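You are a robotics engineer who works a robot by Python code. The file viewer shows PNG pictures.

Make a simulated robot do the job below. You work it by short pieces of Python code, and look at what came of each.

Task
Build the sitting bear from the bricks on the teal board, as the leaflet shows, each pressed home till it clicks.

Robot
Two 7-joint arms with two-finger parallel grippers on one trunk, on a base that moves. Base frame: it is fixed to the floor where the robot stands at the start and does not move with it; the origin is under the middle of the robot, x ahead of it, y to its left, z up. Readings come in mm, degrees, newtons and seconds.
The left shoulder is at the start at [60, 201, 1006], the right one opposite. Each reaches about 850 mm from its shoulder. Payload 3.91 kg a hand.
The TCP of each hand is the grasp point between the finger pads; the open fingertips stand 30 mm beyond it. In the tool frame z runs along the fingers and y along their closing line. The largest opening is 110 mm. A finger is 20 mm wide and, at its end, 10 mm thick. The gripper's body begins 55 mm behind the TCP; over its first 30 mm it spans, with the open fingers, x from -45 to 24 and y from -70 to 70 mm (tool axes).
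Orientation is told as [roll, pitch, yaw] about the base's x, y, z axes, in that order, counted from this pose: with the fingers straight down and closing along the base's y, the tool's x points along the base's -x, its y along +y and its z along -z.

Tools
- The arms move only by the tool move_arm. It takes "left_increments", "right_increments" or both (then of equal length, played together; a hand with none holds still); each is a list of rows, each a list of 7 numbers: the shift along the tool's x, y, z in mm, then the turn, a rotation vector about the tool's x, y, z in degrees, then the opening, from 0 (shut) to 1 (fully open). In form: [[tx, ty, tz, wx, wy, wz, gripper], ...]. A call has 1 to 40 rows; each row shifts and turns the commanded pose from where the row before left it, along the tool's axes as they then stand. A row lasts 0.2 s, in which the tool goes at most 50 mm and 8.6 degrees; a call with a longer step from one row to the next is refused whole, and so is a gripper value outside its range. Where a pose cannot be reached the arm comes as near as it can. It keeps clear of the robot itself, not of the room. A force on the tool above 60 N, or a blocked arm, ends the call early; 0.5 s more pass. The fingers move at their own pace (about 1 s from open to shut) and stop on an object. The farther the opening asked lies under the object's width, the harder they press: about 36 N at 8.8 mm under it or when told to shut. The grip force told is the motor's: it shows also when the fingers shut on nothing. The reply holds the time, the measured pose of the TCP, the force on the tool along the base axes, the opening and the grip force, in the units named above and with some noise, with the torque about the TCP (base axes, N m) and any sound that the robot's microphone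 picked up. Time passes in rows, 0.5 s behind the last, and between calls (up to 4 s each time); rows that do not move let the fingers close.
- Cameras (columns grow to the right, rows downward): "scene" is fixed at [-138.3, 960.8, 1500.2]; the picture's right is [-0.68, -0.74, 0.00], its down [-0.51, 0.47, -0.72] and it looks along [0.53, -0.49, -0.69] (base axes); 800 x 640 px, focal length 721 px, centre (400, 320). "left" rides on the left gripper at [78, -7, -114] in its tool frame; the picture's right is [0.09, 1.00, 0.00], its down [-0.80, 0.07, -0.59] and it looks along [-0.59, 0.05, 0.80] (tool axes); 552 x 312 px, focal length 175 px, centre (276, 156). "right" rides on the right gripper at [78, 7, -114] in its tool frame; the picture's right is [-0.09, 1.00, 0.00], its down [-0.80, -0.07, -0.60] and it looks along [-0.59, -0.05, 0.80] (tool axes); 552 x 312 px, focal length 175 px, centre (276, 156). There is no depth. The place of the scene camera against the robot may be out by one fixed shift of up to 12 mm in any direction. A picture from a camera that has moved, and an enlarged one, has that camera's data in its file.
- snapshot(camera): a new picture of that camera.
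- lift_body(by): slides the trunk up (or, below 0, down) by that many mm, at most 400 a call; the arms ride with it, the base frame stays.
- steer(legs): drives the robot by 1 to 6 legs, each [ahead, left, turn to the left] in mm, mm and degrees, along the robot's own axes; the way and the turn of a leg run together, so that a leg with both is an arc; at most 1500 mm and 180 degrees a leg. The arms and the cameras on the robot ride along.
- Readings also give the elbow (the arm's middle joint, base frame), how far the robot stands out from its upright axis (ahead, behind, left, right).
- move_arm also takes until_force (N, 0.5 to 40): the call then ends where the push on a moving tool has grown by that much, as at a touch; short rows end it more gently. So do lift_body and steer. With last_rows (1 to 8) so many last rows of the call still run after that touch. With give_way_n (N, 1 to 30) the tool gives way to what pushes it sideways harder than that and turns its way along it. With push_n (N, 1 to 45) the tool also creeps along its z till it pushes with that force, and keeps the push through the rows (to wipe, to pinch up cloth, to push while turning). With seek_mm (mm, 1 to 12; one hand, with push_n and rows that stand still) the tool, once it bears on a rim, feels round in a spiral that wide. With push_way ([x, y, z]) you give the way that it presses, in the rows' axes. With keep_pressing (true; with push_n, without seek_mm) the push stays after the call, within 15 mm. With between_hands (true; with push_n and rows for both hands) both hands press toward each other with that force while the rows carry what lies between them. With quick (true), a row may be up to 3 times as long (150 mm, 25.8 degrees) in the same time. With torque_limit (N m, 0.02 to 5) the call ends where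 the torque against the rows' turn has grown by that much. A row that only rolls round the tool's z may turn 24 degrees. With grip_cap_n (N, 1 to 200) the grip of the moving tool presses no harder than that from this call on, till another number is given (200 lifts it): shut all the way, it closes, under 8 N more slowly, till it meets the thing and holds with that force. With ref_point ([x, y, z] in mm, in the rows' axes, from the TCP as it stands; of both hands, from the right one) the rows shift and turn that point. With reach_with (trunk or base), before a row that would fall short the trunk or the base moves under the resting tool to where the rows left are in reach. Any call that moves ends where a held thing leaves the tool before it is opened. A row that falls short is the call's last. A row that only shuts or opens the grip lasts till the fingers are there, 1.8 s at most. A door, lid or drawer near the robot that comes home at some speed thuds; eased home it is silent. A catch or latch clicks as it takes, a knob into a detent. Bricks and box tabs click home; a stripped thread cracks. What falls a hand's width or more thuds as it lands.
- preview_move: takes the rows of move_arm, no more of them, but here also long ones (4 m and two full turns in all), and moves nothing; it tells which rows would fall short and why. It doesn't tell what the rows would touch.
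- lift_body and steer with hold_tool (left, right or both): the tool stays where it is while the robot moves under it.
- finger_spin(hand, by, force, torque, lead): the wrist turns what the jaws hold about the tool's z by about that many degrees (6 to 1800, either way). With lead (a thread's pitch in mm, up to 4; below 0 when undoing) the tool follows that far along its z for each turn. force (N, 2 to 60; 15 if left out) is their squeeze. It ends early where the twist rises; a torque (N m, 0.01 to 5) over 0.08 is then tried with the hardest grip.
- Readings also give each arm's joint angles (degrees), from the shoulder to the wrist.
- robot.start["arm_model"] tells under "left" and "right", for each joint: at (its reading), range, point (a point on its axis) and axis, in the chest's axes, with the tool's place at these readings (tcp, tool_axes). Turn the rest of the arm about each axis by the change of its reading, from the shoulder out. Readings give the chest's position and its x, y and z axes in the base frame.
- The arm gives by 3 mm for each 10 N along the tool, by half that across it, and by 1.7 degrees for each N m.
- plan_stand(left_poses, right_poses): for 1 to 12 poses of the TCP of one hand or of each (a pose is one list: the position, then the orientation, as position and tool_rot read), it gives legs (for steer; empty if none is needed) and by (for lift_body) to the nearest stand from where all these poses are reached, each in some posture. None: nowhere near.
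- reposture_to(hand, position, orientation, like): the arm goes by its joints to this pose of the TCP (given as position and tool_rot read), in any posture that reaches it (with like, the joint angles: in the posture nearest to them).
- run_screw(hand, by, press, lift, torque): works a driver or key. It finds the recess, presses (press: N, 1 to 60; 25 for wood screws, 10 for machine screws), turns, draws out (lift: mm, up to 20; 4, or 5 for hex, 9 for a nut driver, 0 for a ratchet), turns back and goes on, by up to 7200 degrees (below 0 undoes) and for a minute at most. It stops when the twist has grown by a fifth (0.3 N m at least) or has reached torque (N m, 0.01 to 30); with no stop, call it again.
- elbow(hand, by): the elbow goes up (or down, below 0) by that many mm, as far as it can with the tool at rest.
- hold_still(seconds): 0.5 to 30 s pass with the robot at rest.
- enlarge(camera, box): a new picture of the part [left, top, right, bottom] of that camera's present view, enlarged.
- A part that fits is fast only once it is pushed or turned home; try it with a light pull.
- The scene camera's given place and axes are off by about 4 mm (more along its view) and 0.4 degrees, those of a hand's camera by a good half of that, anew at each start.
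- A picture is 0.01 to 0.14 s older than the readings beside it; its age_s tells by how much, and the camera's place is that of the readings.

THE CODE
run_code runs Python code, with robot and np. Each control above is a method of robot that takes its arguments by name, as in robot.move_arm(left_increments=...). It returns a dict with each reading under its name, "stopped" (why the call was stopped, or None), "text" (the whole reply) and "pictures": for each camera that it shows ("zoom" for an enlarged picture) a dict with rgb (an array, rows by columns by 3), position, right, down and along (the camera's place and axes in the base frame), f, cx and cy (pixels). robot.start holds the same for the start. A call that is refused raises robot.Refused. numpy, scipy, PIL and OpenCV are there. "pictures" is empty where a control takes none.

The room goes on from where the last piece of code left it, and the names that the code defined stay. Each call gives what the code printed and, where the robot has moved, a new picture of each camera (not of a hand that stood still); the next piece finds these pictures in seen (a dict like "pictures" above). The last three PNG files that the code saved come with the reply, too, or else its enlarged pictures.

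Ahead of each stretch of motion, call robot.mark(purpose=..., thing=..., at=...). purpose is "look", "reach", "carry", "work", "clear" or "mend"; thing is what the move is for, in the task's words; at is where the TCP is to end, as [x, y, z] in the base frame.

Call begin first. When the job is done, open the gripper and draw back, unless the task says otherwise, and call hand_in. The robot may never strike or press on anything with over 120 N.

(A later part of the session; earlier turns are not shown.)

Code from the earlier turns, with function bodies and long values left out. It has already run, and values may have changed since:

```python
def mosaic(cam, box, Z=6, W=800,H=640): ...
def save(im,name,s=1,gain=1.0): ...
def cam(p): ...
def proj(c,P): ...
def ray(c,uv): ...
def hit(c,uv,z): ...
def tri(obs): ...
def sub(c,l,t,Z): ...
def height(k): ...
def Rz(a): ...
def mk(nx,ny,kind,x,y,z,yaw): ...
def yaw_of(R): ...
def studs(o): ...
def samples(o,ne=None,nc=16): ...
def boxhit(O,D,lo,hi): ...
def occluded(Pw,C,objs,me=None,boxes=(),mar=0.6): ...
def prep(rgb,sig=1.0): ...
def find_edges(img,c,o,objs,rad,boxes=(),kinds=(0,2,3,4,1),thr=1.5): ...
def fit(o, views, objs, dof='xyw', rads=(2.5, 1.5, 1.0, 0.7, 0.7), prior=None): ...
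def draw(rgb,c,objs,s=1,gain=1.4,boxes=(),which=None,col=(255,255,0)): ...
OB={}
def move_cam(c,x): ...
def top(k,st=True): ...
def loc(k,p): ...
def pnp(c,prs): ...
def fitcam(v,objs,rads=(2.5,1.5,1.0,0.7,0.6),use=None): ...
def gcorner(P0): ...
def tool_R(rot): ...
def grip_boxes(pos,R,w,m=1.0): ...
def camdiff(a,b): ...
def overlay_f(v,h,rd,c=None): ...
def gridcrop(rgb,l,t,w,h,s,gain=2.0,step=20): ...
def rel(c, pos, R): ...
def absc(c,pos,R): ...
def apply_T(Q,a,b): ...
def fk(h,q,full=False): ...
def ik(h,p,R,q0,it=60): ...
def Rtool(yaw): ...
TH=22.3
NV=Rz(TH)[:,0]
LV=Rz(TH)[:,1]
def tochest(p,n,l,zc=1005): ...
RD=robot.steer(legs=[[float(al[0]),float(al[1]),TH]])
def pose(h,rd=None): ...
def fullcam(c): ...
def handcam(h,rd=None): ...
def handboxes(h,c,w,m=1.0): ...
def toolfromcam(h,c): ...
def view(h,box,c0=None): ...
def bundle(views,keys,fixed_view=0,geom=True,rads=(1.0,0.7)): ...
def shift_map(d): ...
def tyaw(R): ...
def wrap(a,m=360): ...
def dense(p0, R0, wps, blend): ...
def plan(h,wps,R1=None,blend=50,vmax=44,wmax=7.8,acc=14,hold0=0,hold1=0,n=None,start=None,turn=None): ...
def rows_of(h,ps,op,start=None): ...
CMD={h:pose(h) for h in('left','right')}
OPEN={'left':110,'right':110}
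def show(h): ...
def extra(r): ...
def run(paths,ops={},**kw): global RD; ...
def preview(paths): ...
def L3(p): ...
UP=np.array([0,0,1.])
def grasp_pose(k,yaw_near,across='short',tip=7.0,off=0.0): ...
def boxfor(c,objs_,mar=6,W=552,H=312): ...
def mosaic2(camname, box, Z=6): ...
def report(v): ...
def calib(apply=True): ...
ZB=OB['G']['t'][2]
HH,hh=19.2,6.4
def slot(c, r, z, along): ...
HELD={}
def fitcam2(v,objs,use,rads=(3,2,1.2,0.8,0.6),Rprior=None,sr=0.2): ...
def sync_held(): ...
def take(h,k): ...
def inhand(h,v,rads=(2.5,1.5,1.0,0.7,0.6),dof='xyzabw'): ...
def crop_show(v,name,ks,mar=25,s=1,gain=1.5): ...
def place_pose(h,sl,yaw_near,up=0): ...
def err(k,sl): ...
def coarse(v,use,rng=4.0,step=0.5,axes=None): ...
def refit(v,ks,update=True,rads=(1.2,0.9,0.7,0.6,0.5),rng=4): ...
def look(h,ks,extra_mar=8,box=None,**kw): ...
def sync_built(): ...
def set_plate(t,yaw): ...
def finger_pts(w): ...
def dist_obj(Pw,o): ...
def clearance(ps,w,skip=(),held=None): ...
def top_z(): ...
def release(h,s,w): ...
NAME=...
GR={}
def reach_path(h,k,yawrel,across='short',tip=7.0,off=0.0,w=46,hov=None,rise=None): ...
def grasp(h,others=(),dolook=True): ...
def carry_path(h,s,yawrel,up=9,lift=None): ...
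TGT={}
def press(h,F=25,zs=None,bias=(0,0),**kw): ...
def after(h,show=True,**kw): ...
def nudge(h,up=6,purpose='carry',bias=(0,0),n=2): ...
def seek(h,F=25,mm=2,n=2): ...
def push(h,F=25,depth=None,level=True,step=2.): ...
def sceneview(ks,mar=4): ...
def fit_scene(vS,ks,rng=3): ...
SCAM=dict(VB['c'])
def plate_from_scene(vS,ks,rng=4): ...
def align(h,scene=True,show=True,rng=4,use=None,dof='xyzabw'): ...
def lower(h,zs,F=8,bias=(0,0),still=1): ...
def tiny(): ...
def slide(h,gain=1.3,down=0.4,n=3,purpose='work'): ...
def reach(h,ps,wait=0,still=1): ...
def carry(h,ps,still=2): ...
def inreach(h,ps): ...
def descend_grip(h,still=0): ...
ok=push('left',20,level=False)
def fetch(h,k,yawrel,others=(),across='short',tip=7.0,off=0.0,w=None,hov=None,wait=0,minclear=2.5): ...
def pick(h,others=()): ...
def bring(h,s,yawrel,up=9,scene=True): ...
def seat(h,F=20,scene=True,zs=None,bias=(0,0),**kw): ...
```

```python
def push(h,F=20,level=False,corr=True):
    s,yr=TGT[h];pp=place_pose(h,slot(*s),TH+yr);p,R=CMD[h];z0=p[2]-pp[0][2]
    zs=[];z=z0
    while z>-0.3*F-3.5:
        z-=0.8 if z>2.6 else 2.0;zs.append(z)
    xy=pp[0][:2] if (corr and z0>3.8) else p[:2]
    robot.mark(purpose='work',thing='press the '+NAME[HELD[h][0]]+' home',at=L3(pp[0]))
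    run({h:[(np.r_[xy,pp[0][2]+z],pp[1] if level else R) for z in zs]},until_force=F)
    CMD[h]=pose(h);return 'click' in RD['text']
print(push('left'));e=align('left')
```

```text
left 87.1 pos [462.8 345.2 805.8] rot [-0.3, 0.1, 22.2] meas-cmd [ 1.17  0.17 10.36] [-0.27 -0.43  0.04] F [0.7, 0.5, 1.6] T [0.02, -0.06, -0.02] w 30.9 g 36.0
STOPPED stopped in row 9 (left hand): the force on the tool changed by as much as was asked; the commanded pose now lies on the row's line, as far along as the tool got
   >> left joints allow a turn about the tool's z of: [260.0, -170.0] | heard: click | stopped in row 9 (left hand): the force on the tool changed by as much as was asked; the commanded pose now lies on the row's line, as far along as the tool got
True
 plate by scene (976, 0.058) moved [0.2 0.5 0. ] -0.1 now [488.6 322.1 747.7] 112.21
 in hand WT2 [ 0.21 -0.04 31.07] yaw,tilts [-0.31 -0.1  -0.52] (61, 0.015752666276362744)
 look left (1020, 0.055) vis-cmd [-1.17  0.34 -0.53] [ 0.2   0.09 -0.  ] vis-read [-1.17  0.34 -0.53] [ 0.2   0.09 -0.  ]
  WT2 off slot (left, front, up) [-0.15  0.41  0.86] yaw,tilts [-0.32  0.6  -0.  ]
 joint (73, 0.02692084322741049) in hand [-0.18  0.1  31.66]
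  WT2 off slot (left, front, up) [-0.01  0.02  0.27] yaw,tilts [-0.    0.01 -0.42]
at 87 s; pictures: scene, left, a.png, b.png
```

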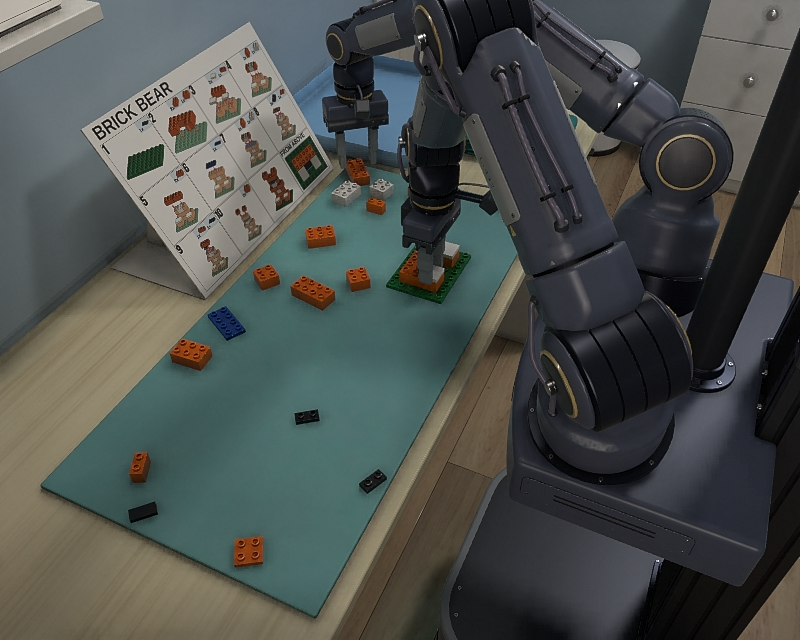

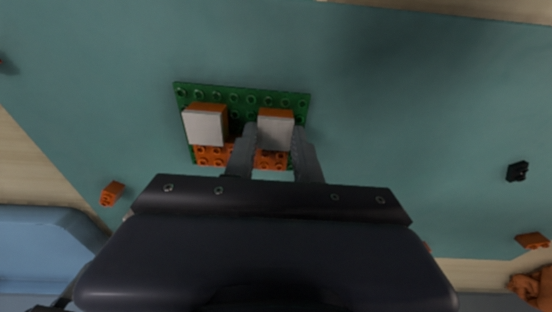

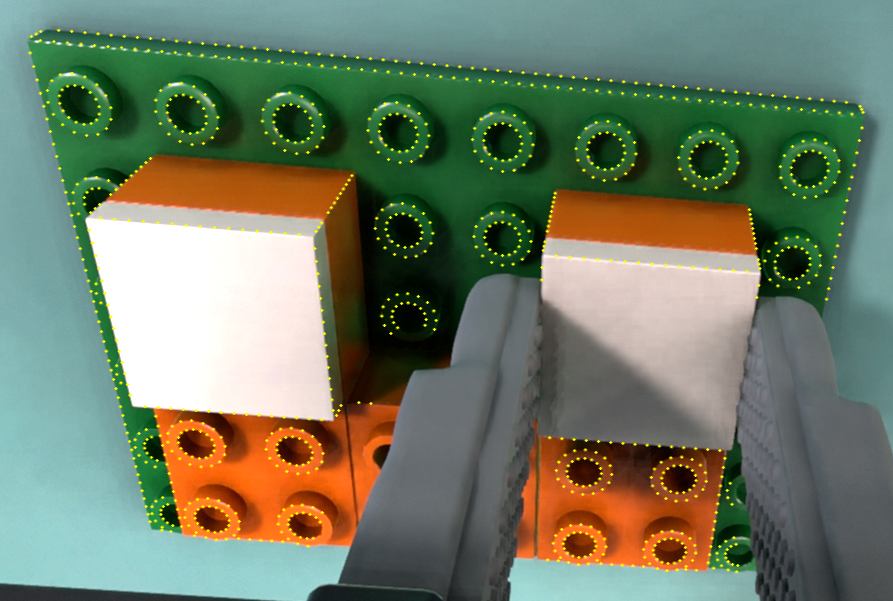

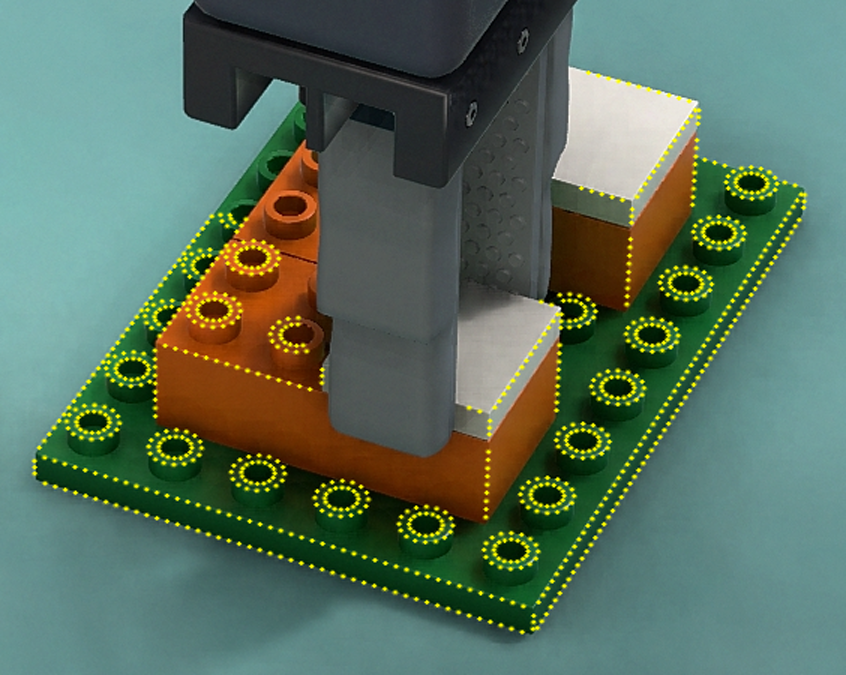

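```python
release('left',TGT['left'][0],44)
def chest():
    return np.array([82.4,295.5,1005.8]),Rz(22.6)
def arm_pts(h,p,R,q0=None):
    ct,cR=chest();q,e=ik(h,cR.T@(p-ct),cR.T@R,q0 if q0 is not None else RD[h+'_joint angles'])
    T,Rt,ax,pt=fk(h,q,True);return pt@cR.T+ct,q,e
def segdist(a,b,c,d):
    s=np.linspace(0,1,60);A=a+s[:,None]*(b-a);u=d-c;t=np.clip((A-c)@u/(u@u),0,1);return np.linalg.norm(A-(c+t[:,None]*u),axis=1).min()
def los(h,p,R,zs=(0,60,140)):
    pt,q,e=arm_pts(h,p,R);out=[]
    for z in zs:
        T=OB['G']['t']+UP*z
        out.append(min(segdist(pt[1],pt[3],SCAM['t'],T)-62,segdist(pt[3],pt[5],SCAM['t'],T)-52,segdist(pt[5],p-R[:,2]*55,SCAM['t'],T)-60))
    return np.round(out),pt[3].round(),round(e,1)
def NL(n,l,z): return n*NV+l*LV+UP*z
print('now',los('left',*CMD['left']),RD['left_elbow'])
for n in(520,570,620,670):
    for l in(420,500,580):
        print(n,l,[tuple(los('left',NL(n,l,z),Rtool(TH))[0]) for z in(830,900,960)])
```

```text
left 87.8 pos [460.5 345.2 803.8] rot [-0.2, 0.2, 22.2] meas-cmd [-1.13 -0.34 -1.47] [-0.15  0.04  0.  ] F [-0.7, -0.2, 0.8] T [0.01, -0.02, 0.0] w 44.0 g 0.1
   >> left joints allow a turn about the tool's z of: [260.0, -170.0]
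now (array([  4., -40., -57.]), array([ 296.,  467., 1245.]), np.float64(0.0)) [294.1, 467.9, 1245.8]
520 420 [(np.float64(7.0), np.float64(2.0), np.float64(-18.0)), (np.float64(7.0), np.float64(7.0), np.float64(-10.0)), (np.float64(8.0), np.float64(7.0), np.float64(7.0))]
520 500 [(np.float64(8.0), np.float64(-7.0), np.float64(-27.0)), (np.float64(18.0), np.float64(-3.0), np.float64(-31.0)), (np.float64(36.0), np.float64(15.0), np.float64(-16.0))]
520 580 [(np.float64(-6.0), np.float64(-20.0), np.float64(-39.0)), (np.float64(-3.0), np.float64(-20.0), np.float64(-45.0)), (np.float64(11.0), np.float64(-8.0), np.float64(-35.0))]
570 420 [(np.float64(28.0), np.float64(13.0), np.float64(-6.0)), (np.float64(48.0), np.float64(37.0), np.float64(16.0)), (np.float64(56.0), np.float64(53.0), np.float64(30.0))]
570 500 [(np.float64(16.0), np.float64(2.0), np.float64(-18.0)), (np.float64(43.0), np.float64(23.0), np.float64(-5.0)), (np.float64(55.0), np.float64(34.0), np.float64(5.0))]
570 580 [(np.float64(4.0), np.float64(-11.0), np.float64(-31.0)), (np.float64(22.0), np.float64(4.0), np.float64(-21.0)), (np.float64(33.0), np.float64(14.0), np.float64(-13.0))]
620 420 [(np.float64(15.0), np.float64(-1.0), np.float64(-23.0)), (np.float64(34.0), np.float64(21.0), np.float64(2.0)), (np.float64(47.0), np.float64(36.0), np.float64(20.0))]
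620 500 [(np.float64(2.0), np.float64(-14.0), np.float64(-36.0)), (np.float64(27.0), np.float64(14.0), np.float64(-4.0)), (np.float64(44.0), np.float64(33.0), np.float64(18.0))]
620 580 [(np.float64(-13.0), np.float64(-29.0), np.float64(-52.0)), (np.float64(17.0), np.float64(4.0), np.float64(-14.0)), (np.float64(38.0), np.float64(26.0), np.float64(3.0))]
670 420 [(np.float64(3.0), np.float64(-15.0), np.float64(-39.0)), (np.float64(20.0), np.float64(5.0), np.float64(-16.0)), (np.float64(32.0), np.float64(19.0), np.float64(-0.0))]
670 500 [(np.float64(-12.0), np.float64(-29.0), np.float64(-54.0)), (np.float64(10.0), np.float64(-5.0), np.float64(-26.0)), (np.float64(25.0), np.float64(12.0), np.float64(-7.0))]
670 580 [(np.float64(-28.0), np.float64(-46.0), np.float64(-52.0)), (np.float64(-2.0), np.float64(-18.0), np.float64(-40.0)), (np.float64(15.0), np.float64(1.0), np.float64(-18.0))]
at 88 s; pictures: scene, left
```

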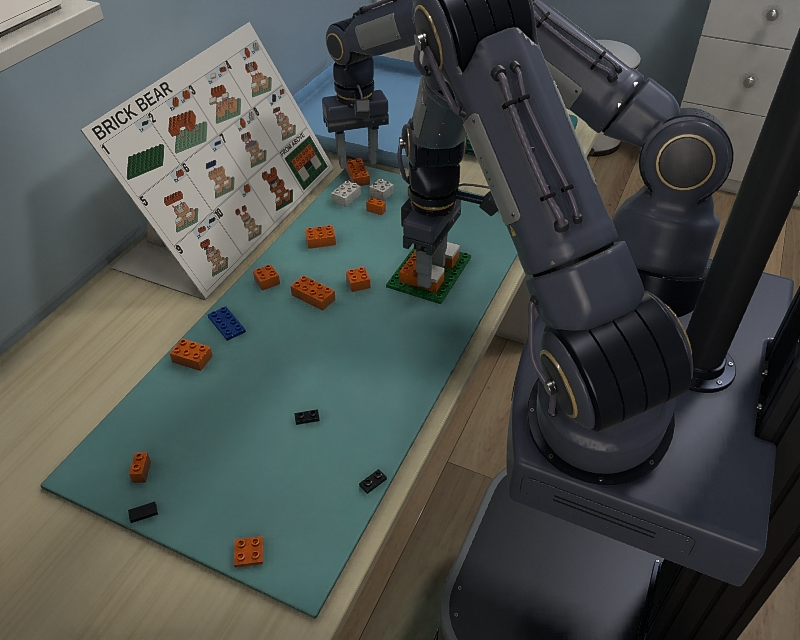

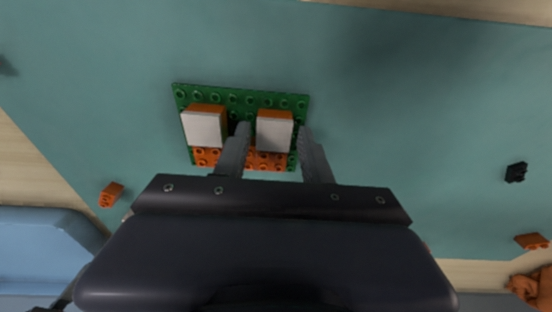

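```python
def park(h,p,yawrel,w=None,thing='the bear'):
    p0=CMD[h][0];z=max(top_z()+30+20,p0[2]+30);R=Rtool(TH+yawrel)
    ps=plan(h,[np.r_[p0[:2],z+12],p],R,blend=30,hold0=max(z-p0[2]-14,5),turn=wrap(yawrel)-wrap(tyaw(CMD[h][1])-TH))
    print('park rows',len(ps),clearance(ps,max(OPEN[h],w or 0)));assert inreach(h,ps)
    robot.mark(purpose='clear',thing=thing,at=L3(p));run({h:ps},{h:[OPEN[h]]*3+[w or OPEN[h]]*(len(ps)-3)})
park('left',NL(585,420,930),28)
pick('right',['W22','W23'])
e=bring('right',(3.5,3.5,hh+HH,'u'),-90,up=10.5)
```

```text
park rows 11 (7.4, 'WT2', 0)
 preview: every row is in reach
left 90.6 pos [379.5 611.9 927.9] rot [0.1, 0.1, 50.6] meas-cmd [-2.38  1.33 -2.1 ] [-0.01  0.14  0.3 ] F [-0.2, 1.2, -0.7] T [0.01, 0.0, 0.0] w 44.0 g 0.0
   >> left joints allow a turn about the tool's z of: [240.0, -200.0]
 look right (903, 0.044) vis-cmd [-0.97 -0.51 -1.11] [ 0.41 -0.02 -0.16] vis-read [-0.6   0.5   0.49] [ 0.    0.06 -0.1 ]
right 92.6 pos [784.7 225.2 783.9] rot [0.2, -0.3, -25.9] meas-cmd [-0.67 -0.21 -0.84] [ 0.05 -0.36 -0.16] F [1.3, 0.0, -0.1] T [0.0, 0.0, 0.0] w 30.6 g 36.2
   >> right joints allow a turn about the tool's z of: [160.0, -220.0]
O24a yawrel -90.1 rows 12 path clear (11.1, 'WT2', 10) fingers at home (3.8, 'O22c', 0) open (6.0, 'WT1', 0)
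 preview: every row is in reach
right 95.6 pos [502.  327.6 821.6] rot [0.2, -0.2, -67.9] meas-cmd [-1.46 -0.52  0.76] [-0.11 -0.26 -0.11] F [0.3, 0.1, -0.2] T [0.01, 0.02, -0.03] w 30.6 g 36.4
   >> right joints allow a turn about the tool's z of: [120.0, -320.0]
 plate by scene (1052, 0.057) moved [-0.09 -0.02  0.  ] 0.0 now [488.6 322.1 747.7] 112.21
 in hand O24a [-0.18 -0.01 36.08] yaw,tilts [-0.08  0.1  -0.07] (345, 0.05987133028860102)
 look right (785, 0.077) vis-cmd [-1.    0.84  1.33] [-0.08 -0.23 -0.08] vis-read [0.46 1.36 0.57] [0.03 0.03 0.03]
  O24a off slot (left, front, up) [ 0.85  0.42 12.76] yaw,tilts [-0.16  0.06 -0.12]
 joint (557, 0.06394063155117868) in hand [-0.26 -0.1  36.2 ]
  O24a off slot (left, front, up) [ 0.77  0.51 12.63] yaw,tilts [-0.18  0.06  0.06]
at 96 s; pictures: scene, right, left, c.png, a.png, b.png
```

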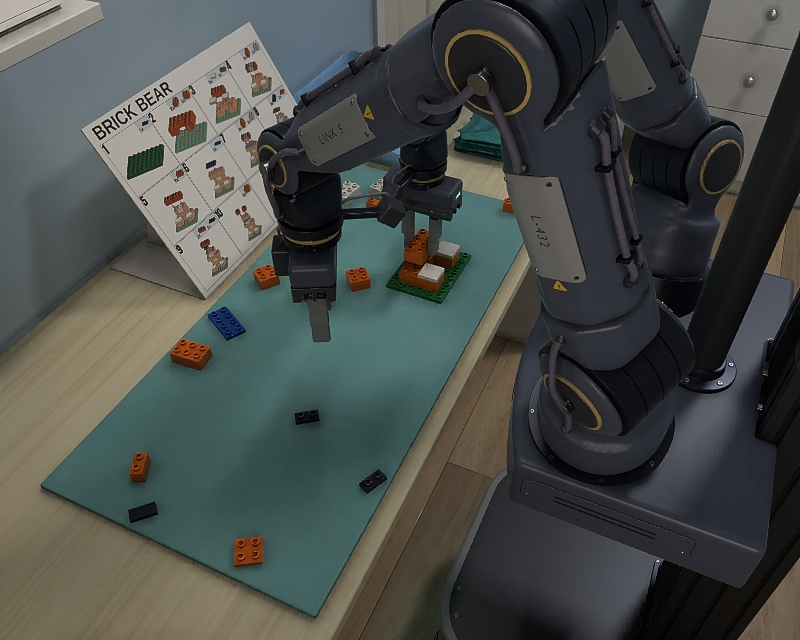

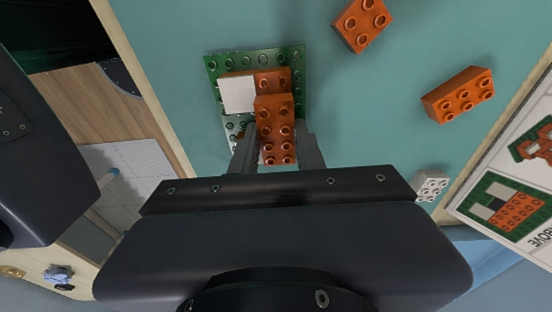

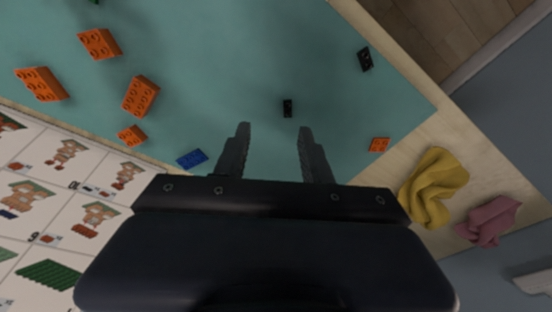

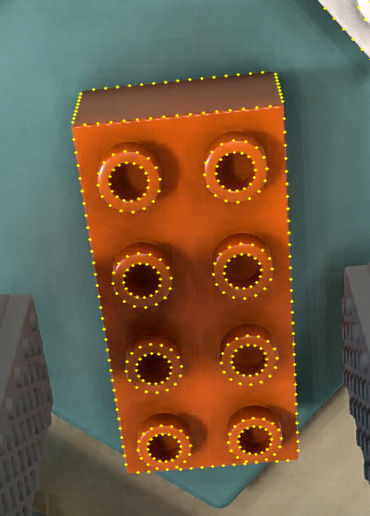

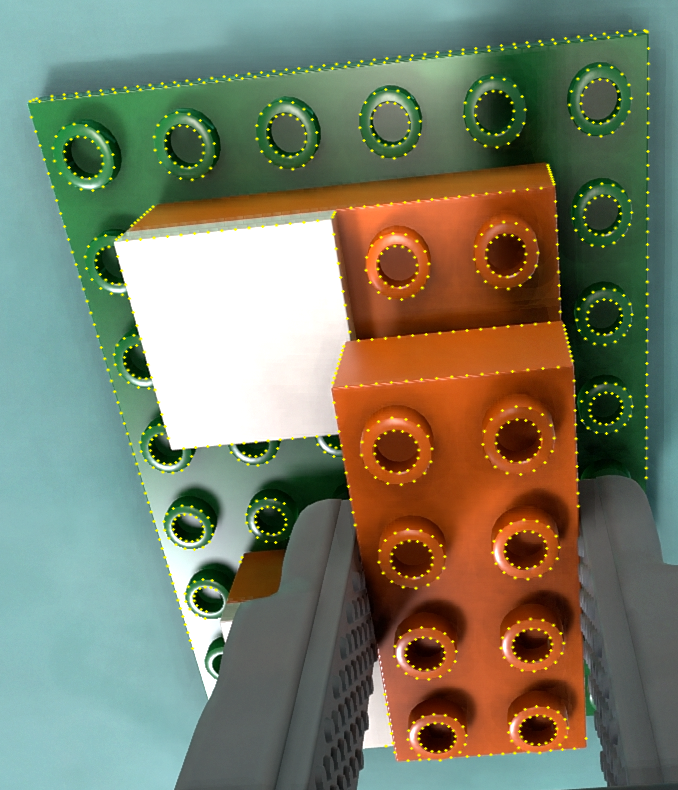

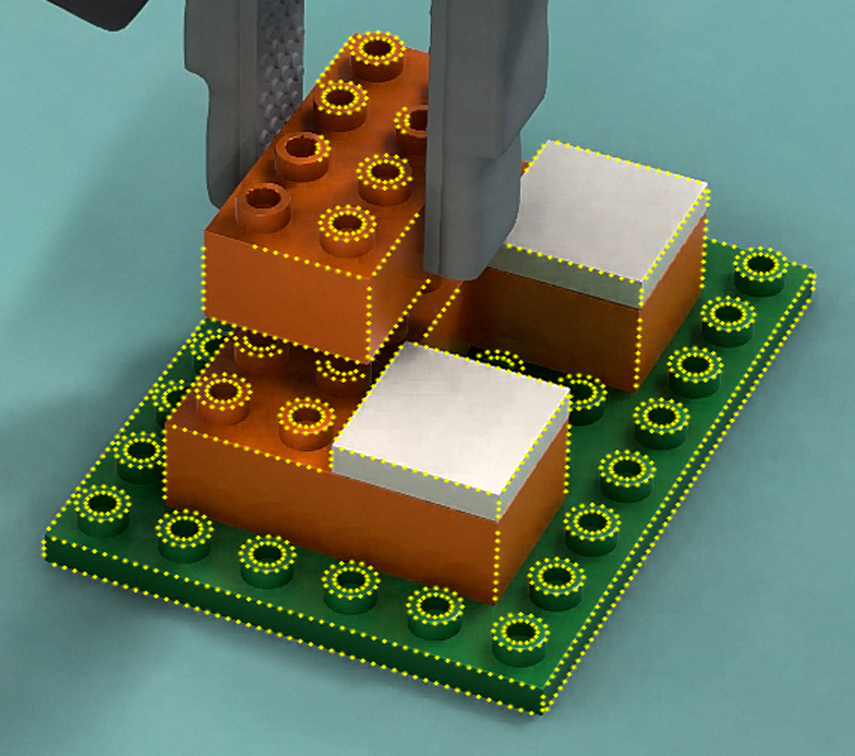

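```python
def seat(h,F=20,scene=True,bias=(0,0),zs=None,tol=0.5,**kw):
    pp=place_pose(h,slot(*TGT[h][0]),TH+TGT[h][1]);z0=CMD[h][0][2]-pp[0][2]
    if zs is None: zs=[z for z in(z0-1.5,z0-4) if z>7.4]+[7.0,5.9,5.0]
    lower(h,zs,F=4,still=0,bias=bias)
    e,a=align(h,scene=scene,show=False,**kw)
    if np.hypot(*e[:2])>tol and e[2]<6.2:
        lower(h,[max(e[2]-0.2,4.5),4.2,3.6,3.0],F=4,still=0)
        e,a=align(h,scene=scene,show=False,**kw)
    if np.hypot(*e[:2])>tol or e[2]>6.2:
        print('NOT IN LINE');align(h,scene=scene,**kw);return False
    ok=push(h,F);e,a=align(h,scene=scene,**kw);print('CLICK',ok);return ok
seat('right',F=24,bias=(0,-0.2))
```

```text
right 96.9 pos [504.2 327.3 813.6] rot [0.1, -0.2, -67.9] meas-cmd [ 0.82 -1.16 -0.93] [-0.14  0.1  -0.2 ] F [-0.3, -0.2, 1.9] T [-0.05, 0.01, 0.0] w 30.6 g 35.8
   >> right joints allow a turn about the tool's z of: [130.0, -320.0]
 plate by scene (1010, 0.055) moved [-0.01  0.01  0.  ] 0.0 now [488.6 322.1 747.7] 112.22
 in hand O24a [-0.14 -0.03 36.02] yaw,tilts [-0.08  0.13 -0.15] (346, 0.06035870231753565)
 look right (787, 0.072) vis-cmd [ 0.41  0.54 -1.  ] [-0.06  0.09 -0.14] vis-read [-0.41  1.7  -0.06] [ 0.08 -0.    0.06]
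  O24a off slot (left, front, up) [ 0.44 -0.78  4.18] yaw,tilts [-0.13 -0.    0.02]
 joint (554, 0.06331414544877831) in hand [-0.22 -0.09 36.13]
  O24a off slot (left, front, up) [ 0.36 -0.72  4.07] yaw,tilts [-0.16  0.    0.09]
right 98.7 pos [503.  326.8 813.2] rot [0.0, -0.1, -67.4] meas-cmd [-0.2  -1.57  0.73] [-0.06  0.22  0.28] F [0.8, -0.2, -1.7] T [-0.02, 0.02, 0.0] w 30.6 g 35.6
STOPPED stopped in row 4 (right hand): the force on the tool changed by as much as was asked; the commanded pose now lies on the row's line, as far along as the tool got
   >> right joints allow a turn about the tool's z of: [130.0, -320.0] | stopped in row 4 (right hand): the force on the tool changed by as much as was asked; the commanded pose now lies on the row's line, as far along as the tool got
 plate by scene (1007, 0.059) moved [-0.16 -0.38  0.  ] 0.43 now [488.4 321.7 747.7] 112.65
 in hand O24a [-0.16 -0.02 36.03] yaw,tilts [-0.06  0.1  -0.13] (345, 0.06248602736736093)
 look right (787, 0.075) vis-cmd [ 0.1   1.3  -0.44] [-0.02 -0.11  0.07] vis-read [ 0.1   1.3  -0.44] [-0.02 -0.11  0.07]
  O24a off slot (left, front, up) [ 0.   -0.09  3.4 ] yaw,tilts [-0.04  0.06  0.04]
 joint (568, 0.062047558096344414) in hand [-0.2  -0.07 36.1 ]
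  O24a off slot (left, front, up) [-0.04 -0.04  3.33] yaw,tilts [-0.06  0.04  0.12]
right 100.6 pos [504.3 328.5 808.7] rot [0.1, -0.1, -67.4] meas-cmd [ 1.2   0.4  10.74] [ 0.06  0.02 -0.07] F [0.3, -0.2, 3.0] T [-0.02, 0.0, 0.09] w 30.6 g 35.7
STOPPED stopped in row 7 (right hand): the force on the tool changed by as much as was asked; the commanded pose now lies on the row's line, as far along as the tool got
   >> right joints allow a turn about the tool's z of: [130.0, -320.0] | heard: click | stopped in row 7 (right hand): the force on the tool changed by as much as was asked; the commanded pose now lies on the row's line, as far along as the tool got
 plate by scene (1001, 0.054) moved [0.97 0.86 0.  ] -0.02 now [489.4 322.5 747.7] 112.63
 in hand O24a [-0.25  0.02 36.03] yaw,tilts [-0.04 -0.11 -0.02] (331, 0.06481243422821008)
 look right (779, 0.074) vis-cmd [-0.25  0.46  0.68] [-0.02 -0.08  0.04] vis-read [-0.25  0.46  0.68] [-0.02 -0.08  0.04]
  O24a off slot (left, front, up) [-0.07 -0.15  0.01] yaw,tilts [-0.03  0.26 -0.15]
 joint (537, 0.07297294438292024) in hand [-0.25 -0.04 36.1 ]
  O24a off slot (left, front, up) [-0.07 -0.09 -0.06] yaw,tilts [-0.06  0.14 -0.04]
CLICK True
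at 101 s; pictures: scene, right, a.png, b.png
```

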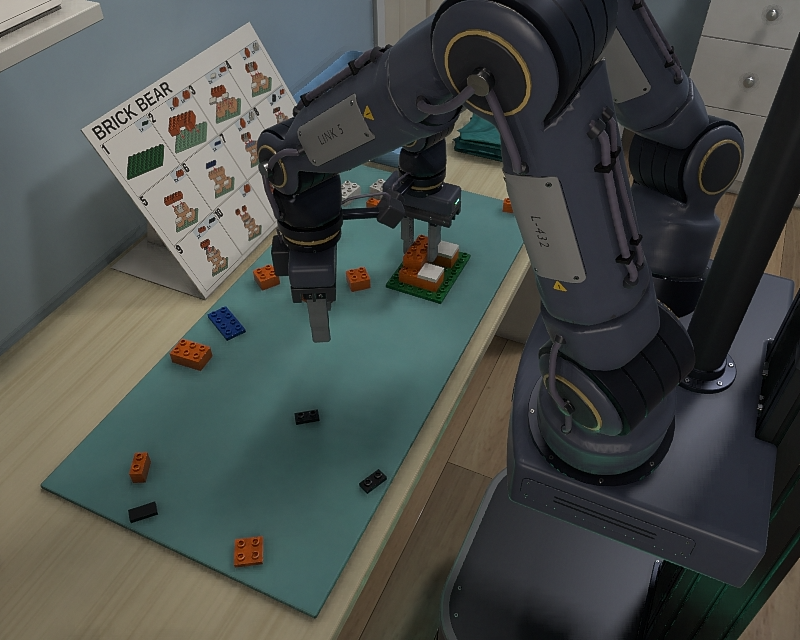

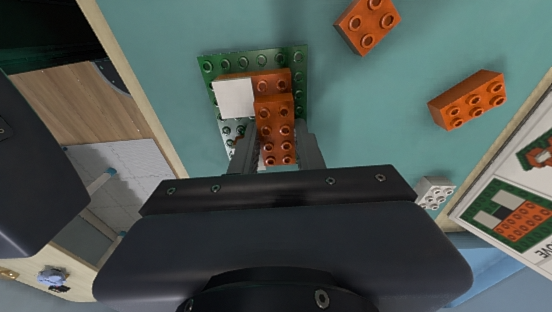

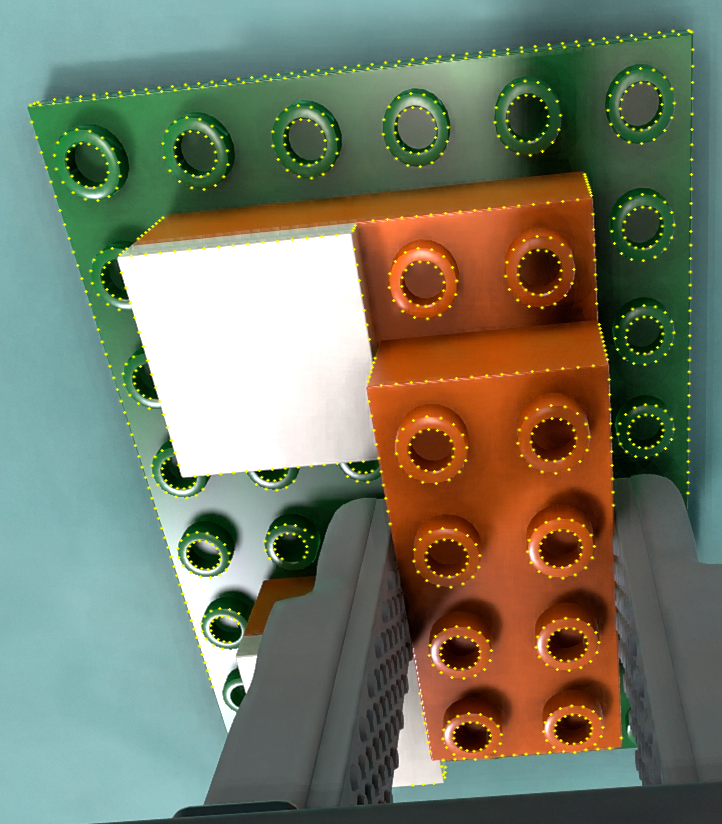

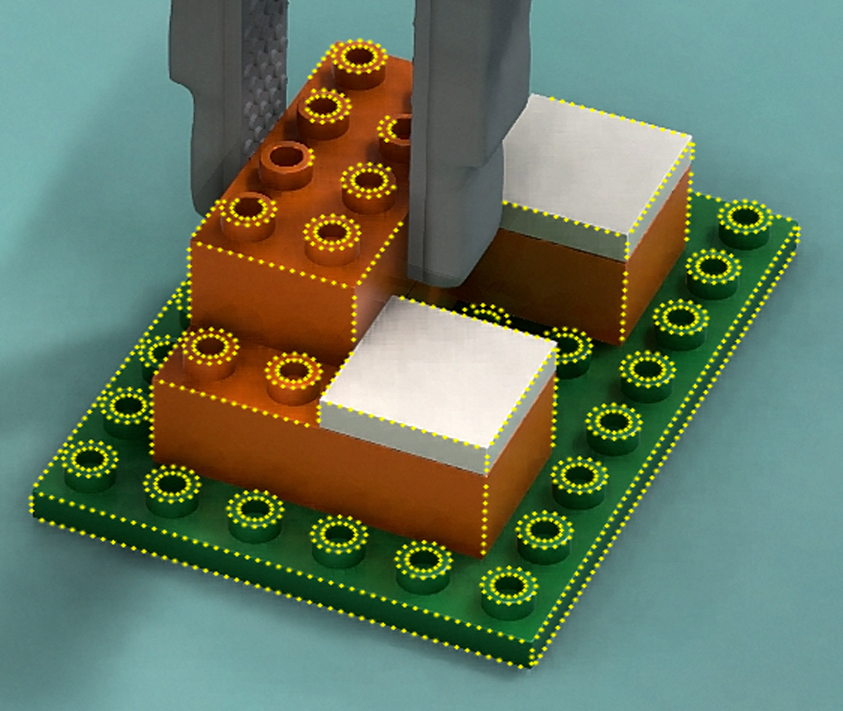

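```python
def carry_path(h,s,yawrel,up=9,side=(0,0)):
    sync_held();sl=slot(*s);pp=place_pose(h,sl,TH+yawrel,up=up);k=HELD[h][0]
    p0=CMD[h][0];dz=HELD[h][1][2];e=pp[0]+OB['G']['R']@[side[0],side[1],0]
    z=max(top_z()+dz+12,e[2]+16);z0=max(ZB+23+dz+22,p0[2]+35);z=max(z,z0)
    dxy=np.linalg.norm(e[:2]-p0[:2])
    wp=[np.r_[p0[:2],z0+6]]
    if z>z0+15:
        if dxy>170: wp.append(np.r_[e[:2]+(p0[:2]-e[:2])*95/dxy,z+5])
        else: wp=[np.r_[p0[:2],z+5]]
    wp+=[np.r_[e[:2],z+5],e]
    ps=plan(h,wp,pp[1],blend=26,hold0=26,hold1=max(z-e[2]-8,14),turn=wrap(tyaw(pp[1])-TH)-wrap(tyaw(CMD[h][1])-TH))
    w=RD[h+'_width'];home=place_pose(h,sl,TH+yawrel)
    print(k,'yawrel',round(tyaw(pp[1])-TH,1),'rows',len(ps),'path clear',[clearance([p],w,held=HELD[h])[0] for p in ps[-5:]],clearance(ps[:-4],w,held=HELD[h]),'fingers at home',clearance([home],w,(k,)),'open',clearance([home],w+12,(k,)))
    TGT[h]=(s,yawrel);return ps
def bring(h,s,yawrel,up=9,scene=True,side=(0,0),**kw):
    ps=carry_path(h,s,yawrel,up=up,side=side);assert inreach(h,ps)
    assert clearance(ps,RD[h+'_width'],held=HELD[h])[0]>3
    carry(h,ps);return align(h,scene=scene,**kw)
Z2=hh+2*HH
release('right',TGT['right'][0],44)
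fetch('right','O12c',-80,[],across='long')
e=bring('right',(5,3.5,Z2,'v'),-90)
```

```text
right 101.6 pos [504.  328.2 808.5] rot [0.1, -0.1, -67.4] meas-cmd [-0.05 -0.76 -0.88] [ 0.02  0.08 -0.04] F [0.5, -0.6, 0.2] T [0.0, -0.03, -0.04] w 44.7 g 0.1
   >> right joints allow a turn about the tool's z of: [130.0, -320.0]
O12c yawrel -80.1 rows 10 path clear (5.9, 'O24a', 0) grasp clear (1000000000.0, None, None)
 preview: every row is in reach
right 104.6 pos [512.8  91.  807.4] rot [0.2, 0.3, -57.9] meas-cmd [ 0.23 -2.16 -1.44] [ 0.36 -0.01 -0.15] F [-0.4, 1.0, -0.5] T [-0.01, 0.01, 0.01] w 44.7 g 0.1
   >> right joints allow a turn about the tool's z of: [180.0, -270.0]
 look right (141, 0.039) vis-cmd [ 0.09 -0.92 -0.2 ] [ 0.35  0.   -0.17] vis-read [-0.14  1.24  1.24] [-0.01  0.01 -0.03]
right 106.7 pos [513.6  92.2 783.2] rot [-0.4, -0.2, -57.5] meas-cmd [ 1.03 -0.96 -1.54] [-0.38  0.23  0.25] F [-0.4, -0.1, 0.2] T [0.0, 0.01, 0.03] w 31.0 g 35.7
   >> right joints allow a turn about the tool's z of: [180.0, -280.0]
O12c yawrel -89.7 rows 10 path clear [59.9, 37.0, 24.4, 12.0, 5.7] (59.9, 'WT1', 5) fingers at home (4.0, 'O24a', 0) open (9.0, 'O24a', 0)
 preview: every row is in reach
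right 109.4 pos [512.6 307.1 834.8] rot [0.0, -0.1, -67.1] meas-cmd [-0.76  0.56 -3.74] [-0.09 -0.04  0.27] F [0.9, 0.7, 0.2] T [-0.03, 0.03, -0.03] w 31.0 g 35.8
   >> right joints allow a turn about the tool's z of: [130.0, -320.0]
 plate by scene (1238, 0.058) moved [-0.04 -0.02  0.  ] 0.02 now [489.3 322.5 747.7] 112.64
 in hand O12c [ 0.19 -0.06 36.27] yaw,tilts [-0.42  0.22  0.18] (111, 0.028347880878401118)
 look right (1198, 0.087) vis-cmd [-0.7   1.44 -2.82] [ 0.01 -0.09  0.29] vis-read [0.06 0.88 0.91] [ 0.1  -0.05  0.02]
  O12c off slot (left, front, up) [1.77 0.06 6.91] yaw,tilts [-0.15 -0.19 -0.26]
 joint (196, 0.04424831609243386) in hand [ 0.27 -0.08 36.19]
  O12c off slot (left, front, up) [1.85 0.08 6.99] yaw,tilts [-0.18 -0.28 -0.18]
at 109 s; pictures: scene, right, c.png, a.png, b.png
```

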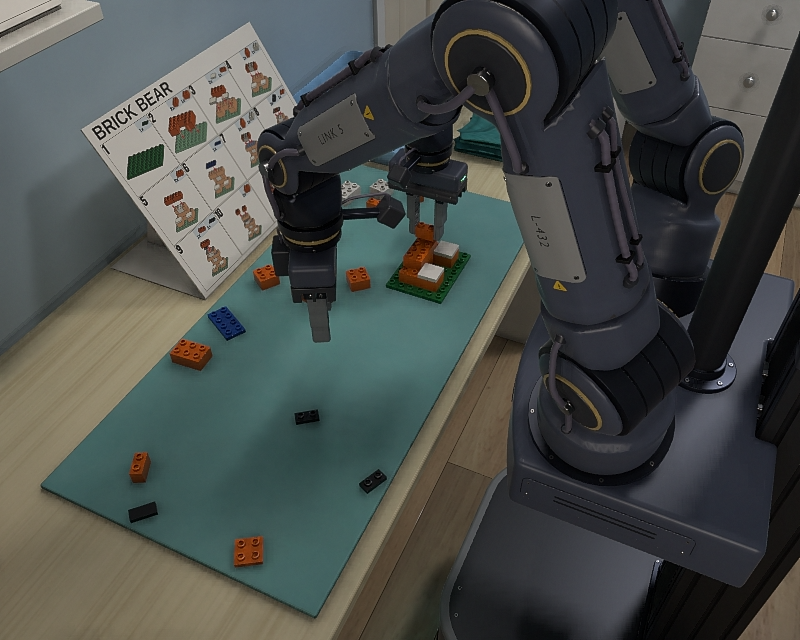

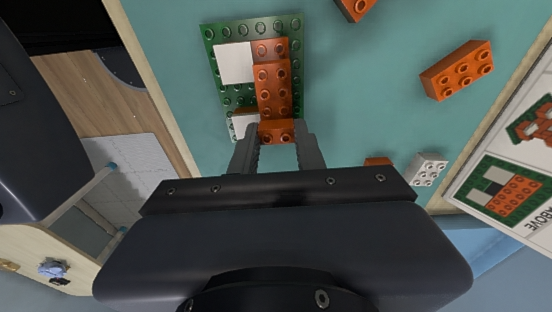

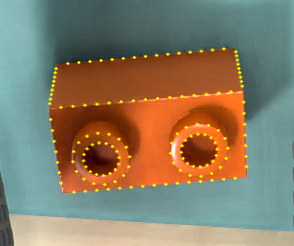

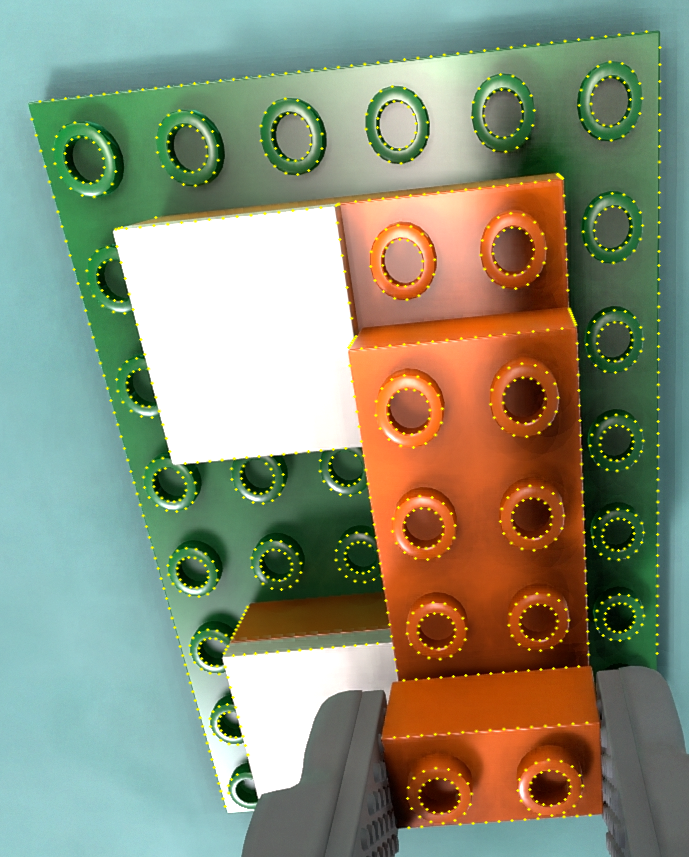

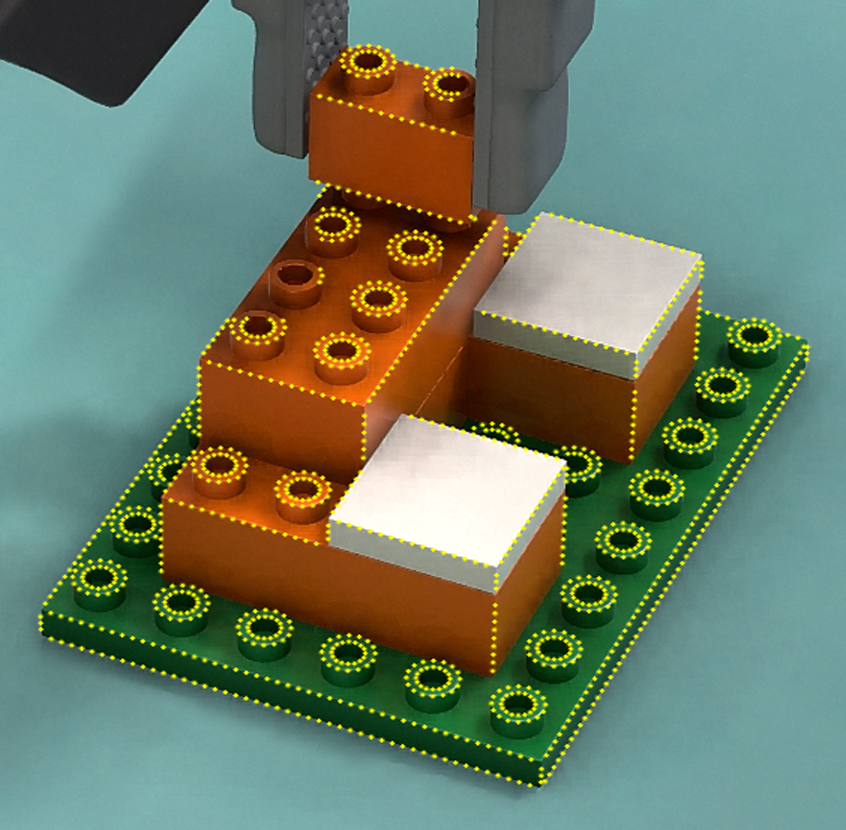

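```python
seat('right',F=18,zs=[6.6,5.9,5.2])
```

```text
right 110.5 pos [513.4 305.5 835.9] rot [-0.6, -0.5, -67.1] meas-cmd [-0.09 -1.02  1.98] [-0.37  0.39 -0.2 ] F [-0.4, -0.9, 0.7] T [0.0, 0.03, -0.06] w 31.0 g 35.9
   >> right joints allow a turn about the tool's z of: [130.0, -320.0]
 plate by scene (1228, 0.058) moved [ 0. -0.  0.] 0.0 now [489.3 322.5 747.7] 112.65
 in hand O12c [ 0.13 -0.17 36.38] yaw,tilts [-0.56  0.21  0.02] (112, 0.03214186312982976)
 look right (1208, 0.09) vis-cmd [-0.34 -0.16  1.33] [-0.09  0.32 -0.18] vis-read [-0.25  0.86 -0.65] [ 0.28 -0.07  0.02]
  O12c off slot (left, front, up) [-0.13  0.68  6.33] yaw,tilts [-0.28  0.06  0.41]
 joint (196, 0.056078803873376167) in hand [ 0.3  -0.08 36.16]
  O12c off slot (left, front, up) [0.04 0.59 6.56] yaw,tilts [-0.17 -0.05  0.27]
NOT IN LINE
 plate by scene (1228, 0.058) moved [-0.  0.  0.] 0.0 now [489.3 322.5 747.7] 112.65
 in hand O12c [ 0.19 -0.13 36.28] yaw,tilts [-0.51  0.21  0.06] (113, 0.032678959342418365)
 look right (1207, 0.09) vis-cmd [-0.    0.01  0.02] [-0.01 -0.01  0.  ] vis-read [-0.25  0.87 -0.63] [ 0.27 -0.08  0.02]
  O12c off slot (left, front, up) [-0.07  0.63  6.45] yaw,tilts [-0.24  0.08  0.37]
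 joint (197, 0.05145460784336973) in hand [ 0.27 -0.06 36.2 ]
  O12c off slot (left, front, up) [0.01 0.56 6.53] yaw,tilts [-0.14 -0.04  0.22]
at 110 s; pictures: scene, a.png, b.png
```

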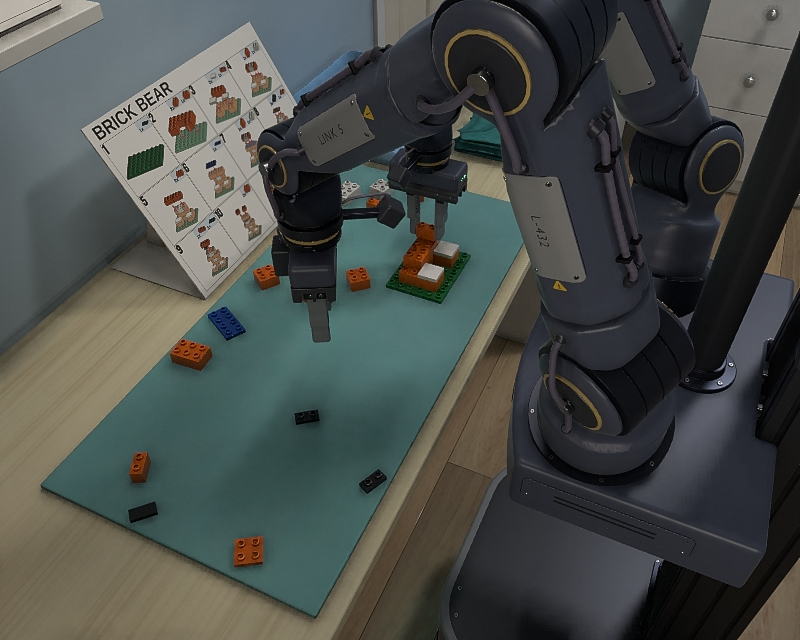

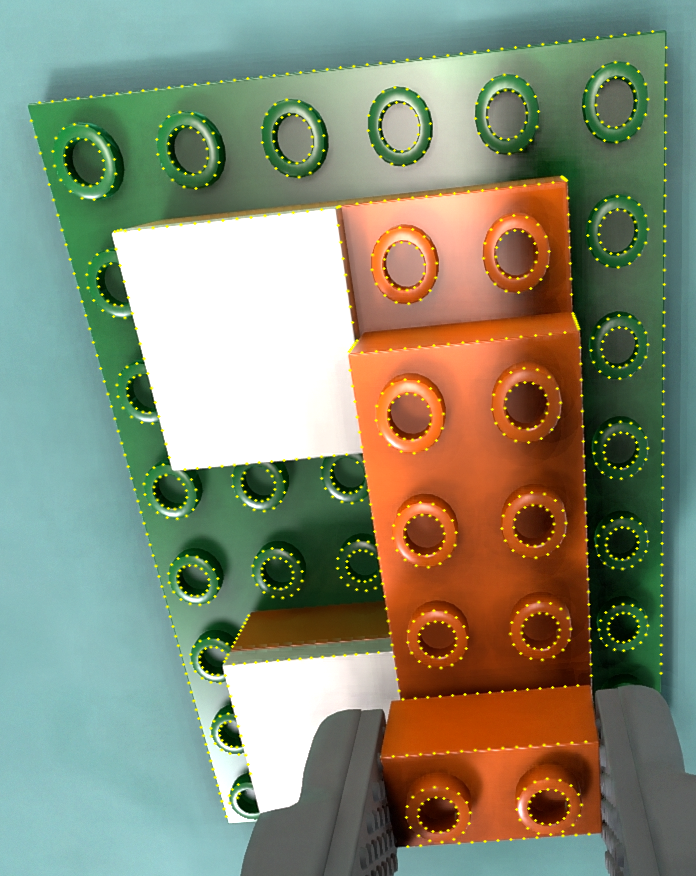

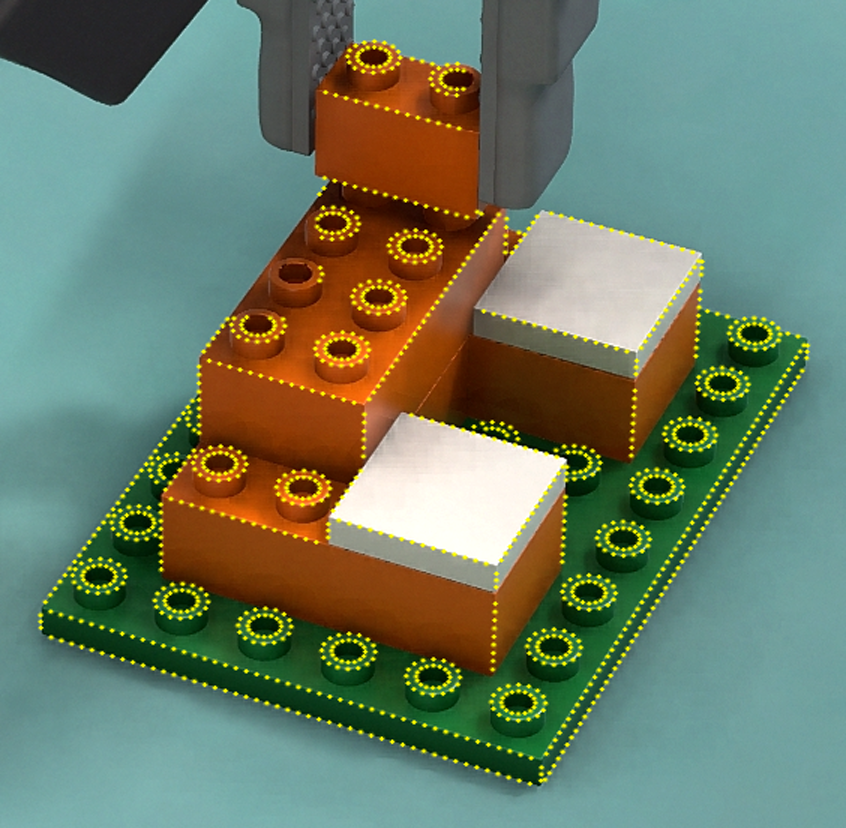

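```python
def seat(h,F=20,scene=True,bias=(0,0),zs=None,tol=0.45,**kw):
    pp=place_pose(h,slot(*TGT[h][0]),TH+TGT[h][1]);z0=CMD[h][0][2]-pp[0][2]
    if zs is None: zs=[z for z in(z0-1.2,z0-3.5) if z>7.6]+[z for z in (7.0,6.0,5.2,4.4,3.7,3.0) if z<z0]
    lower(h,zs,F=4,still=0,bias=bias)
    e,a=align(h,scene=scene,show=False,**kw)
    for i in range(2):
        if np.hypot(*e[:2])>tol and e[2]<5.6 and np.hypot(*e[:2])<2:
            lower(h,[min(e[2],4.6),4.1,3.6,3.0],F=4,still=0)
            e,a=align(h,scene=scene,show=False,**kw)
    if np.hypot(*e[:2])>tol or e[2]>5.6:
        print('NOT IN LINE');align(h,scene=scene,**kw);return False
    ok=push(h,F);e,a=align(h,scene=scene,**kw);print('CLICK',ok);return ok
seat('right',F=18)
```

```text
right 112.1 pos [512.6 305.4 831.9] rot [0.1, -0.6, -67.1] meas-cmd [-0.93 -1.14  0.16] [-0.14 -0.39 -0.16] F [0.4, 0.6, 2.1] T [0.03, -0.03, -0.03] w 30.8 g 35.9
STOPPED stopped in row 5 (right hand): the force on the tool changed by as much as was asked; the commanded pose now lies on the row's line, as far along as the tool got
   >> right joints allow a turn about the tool's z of: [130.0, -320.0] | stopped in row 5 (right hand): the force on the tool changed by as much as was asked; the commanded pose now lies on the row's line, as far along as the tool got
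 plate by scene (1216, 0.061) moved [-0.  0.  0.] -0.01 now [489.3 322.5 747.7] 112.64
 in hand O12c [ 0.1  -0.2  36.43] yaw,tilts [-0.54  0.21 -0.03] (113, 0.03507237985271712)
 look right (1204, 0.086) vis-cmd [-0.38  0.97  1.1 ] [ 0.08 -0.05  0.01] vis-read [-0.38  0.97  1.1 ] [ 0.08 -0.05  0.01]
  O12c off slot (left, front, up) [0.04 1.17 4.03] yaw,tilts [-0.27  0.33 -0.15]
 joint (197, 0.054916449502380255) in hand [ 0.29 -0.13 36.2 ]
  O12c off slot (left, front, up) [0.23 1.1  4.26] yaw,tilts [-0.2   0.18 -0.26]
right 113.2 pos [513.7 305.6 831.7] rot [-0.3, -0.2, -66.6] meas-cmd [ 0.18 -0.94 -0.04] [0.07 0.27 0.29] F [-0.1, -0.8, 1.6] T [0.0, 0.0, 0.03] w 30.8 g 35.9
   >> right joints allow a turn about the tool's z of: [130.0, -320.0]
 plate by scene (1207, 0.058) moved [0.74 0.11 0.  ] 0.25 now [490.1 322.6 747.7] 112.88
 in hand O12c [ 0.12 -0.06 36.42] yaw,tilts [-0.28  0.19  0.48] (112, 0.03981949359640996)
 look right (1208, 0.088) vis-cmd [0.83 0.14 0.29] [0.2  0.16 0.31] vis-read [0.65 1.08 0.33] [ 0.14 -0.1   0.02]
  O12c off slot (left, front, up) [-0.09 -0.01  3.07] yaw,tilts [ 0.25 -0.08 -0.33]
 joint (196, 0.05011520718897189) in hand [ 0.29 -0.05 36.21]
  O12c off slot (left, front, up) [ 0.08 -0.02  3.28] yaw,tilts [ 0.25 -0.25 -0.31]
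right 115.1 pos [514.2 306.3 828.7] rot [-0.2, -0.1, -66.8] meas-cmd [-0.15 -0.38  9.47] [-0.    0.05 -0.22] F [0.8, 1.9, 3.6] T [-0.02, 0.02, -0.03] w 30.7 g 35.9
STOPPED stopped in row 7 (right hand): the force on the tool changed by as much as was asked; the commanded pose now lies on the row's line, as far along as the tool got
   >> right joints allow a turn about the tool's z of: [130.0, -320.0] | heard: click | stopped in row 7 (right hand): the force on the tool changed by as much as was asked; the commanded pose now lies on the row's line, as far along as the tool got
 plate by scene (1197, 0.054) moved [0.73 0.47 0.  ] 0.09 now [490.8 323.1 747.7] 112.98
 in hand O12c [ 0.25 -0.15 36.32] yaw,tilts [-0.48  0.38  0.32] (97, 0.04986845229102981)
 look right (1208, 0.084) vis-cmd [0.92 0.88 0.06] [ 0.02 -0.07  0.19] vis-read [0.92 0.88 0.06] [ 0.02 -0.07  0.19]
  O12c off slot (left, front, up) [ 0.03  0.06 -0.1 ] yaw,tilts [-0.07 -0.27 -0.19]
 joint (166, 0.06347050735686163) in hand [ 0.38 -0.34 36.21]
  O12c off slot (left, front, up) [0.15 0.24 0.02] yaw,tilts [-0.34 -0.43  0.29]
CLICK True
at 115 s; pictures: scene, right, a.png, b.png
```

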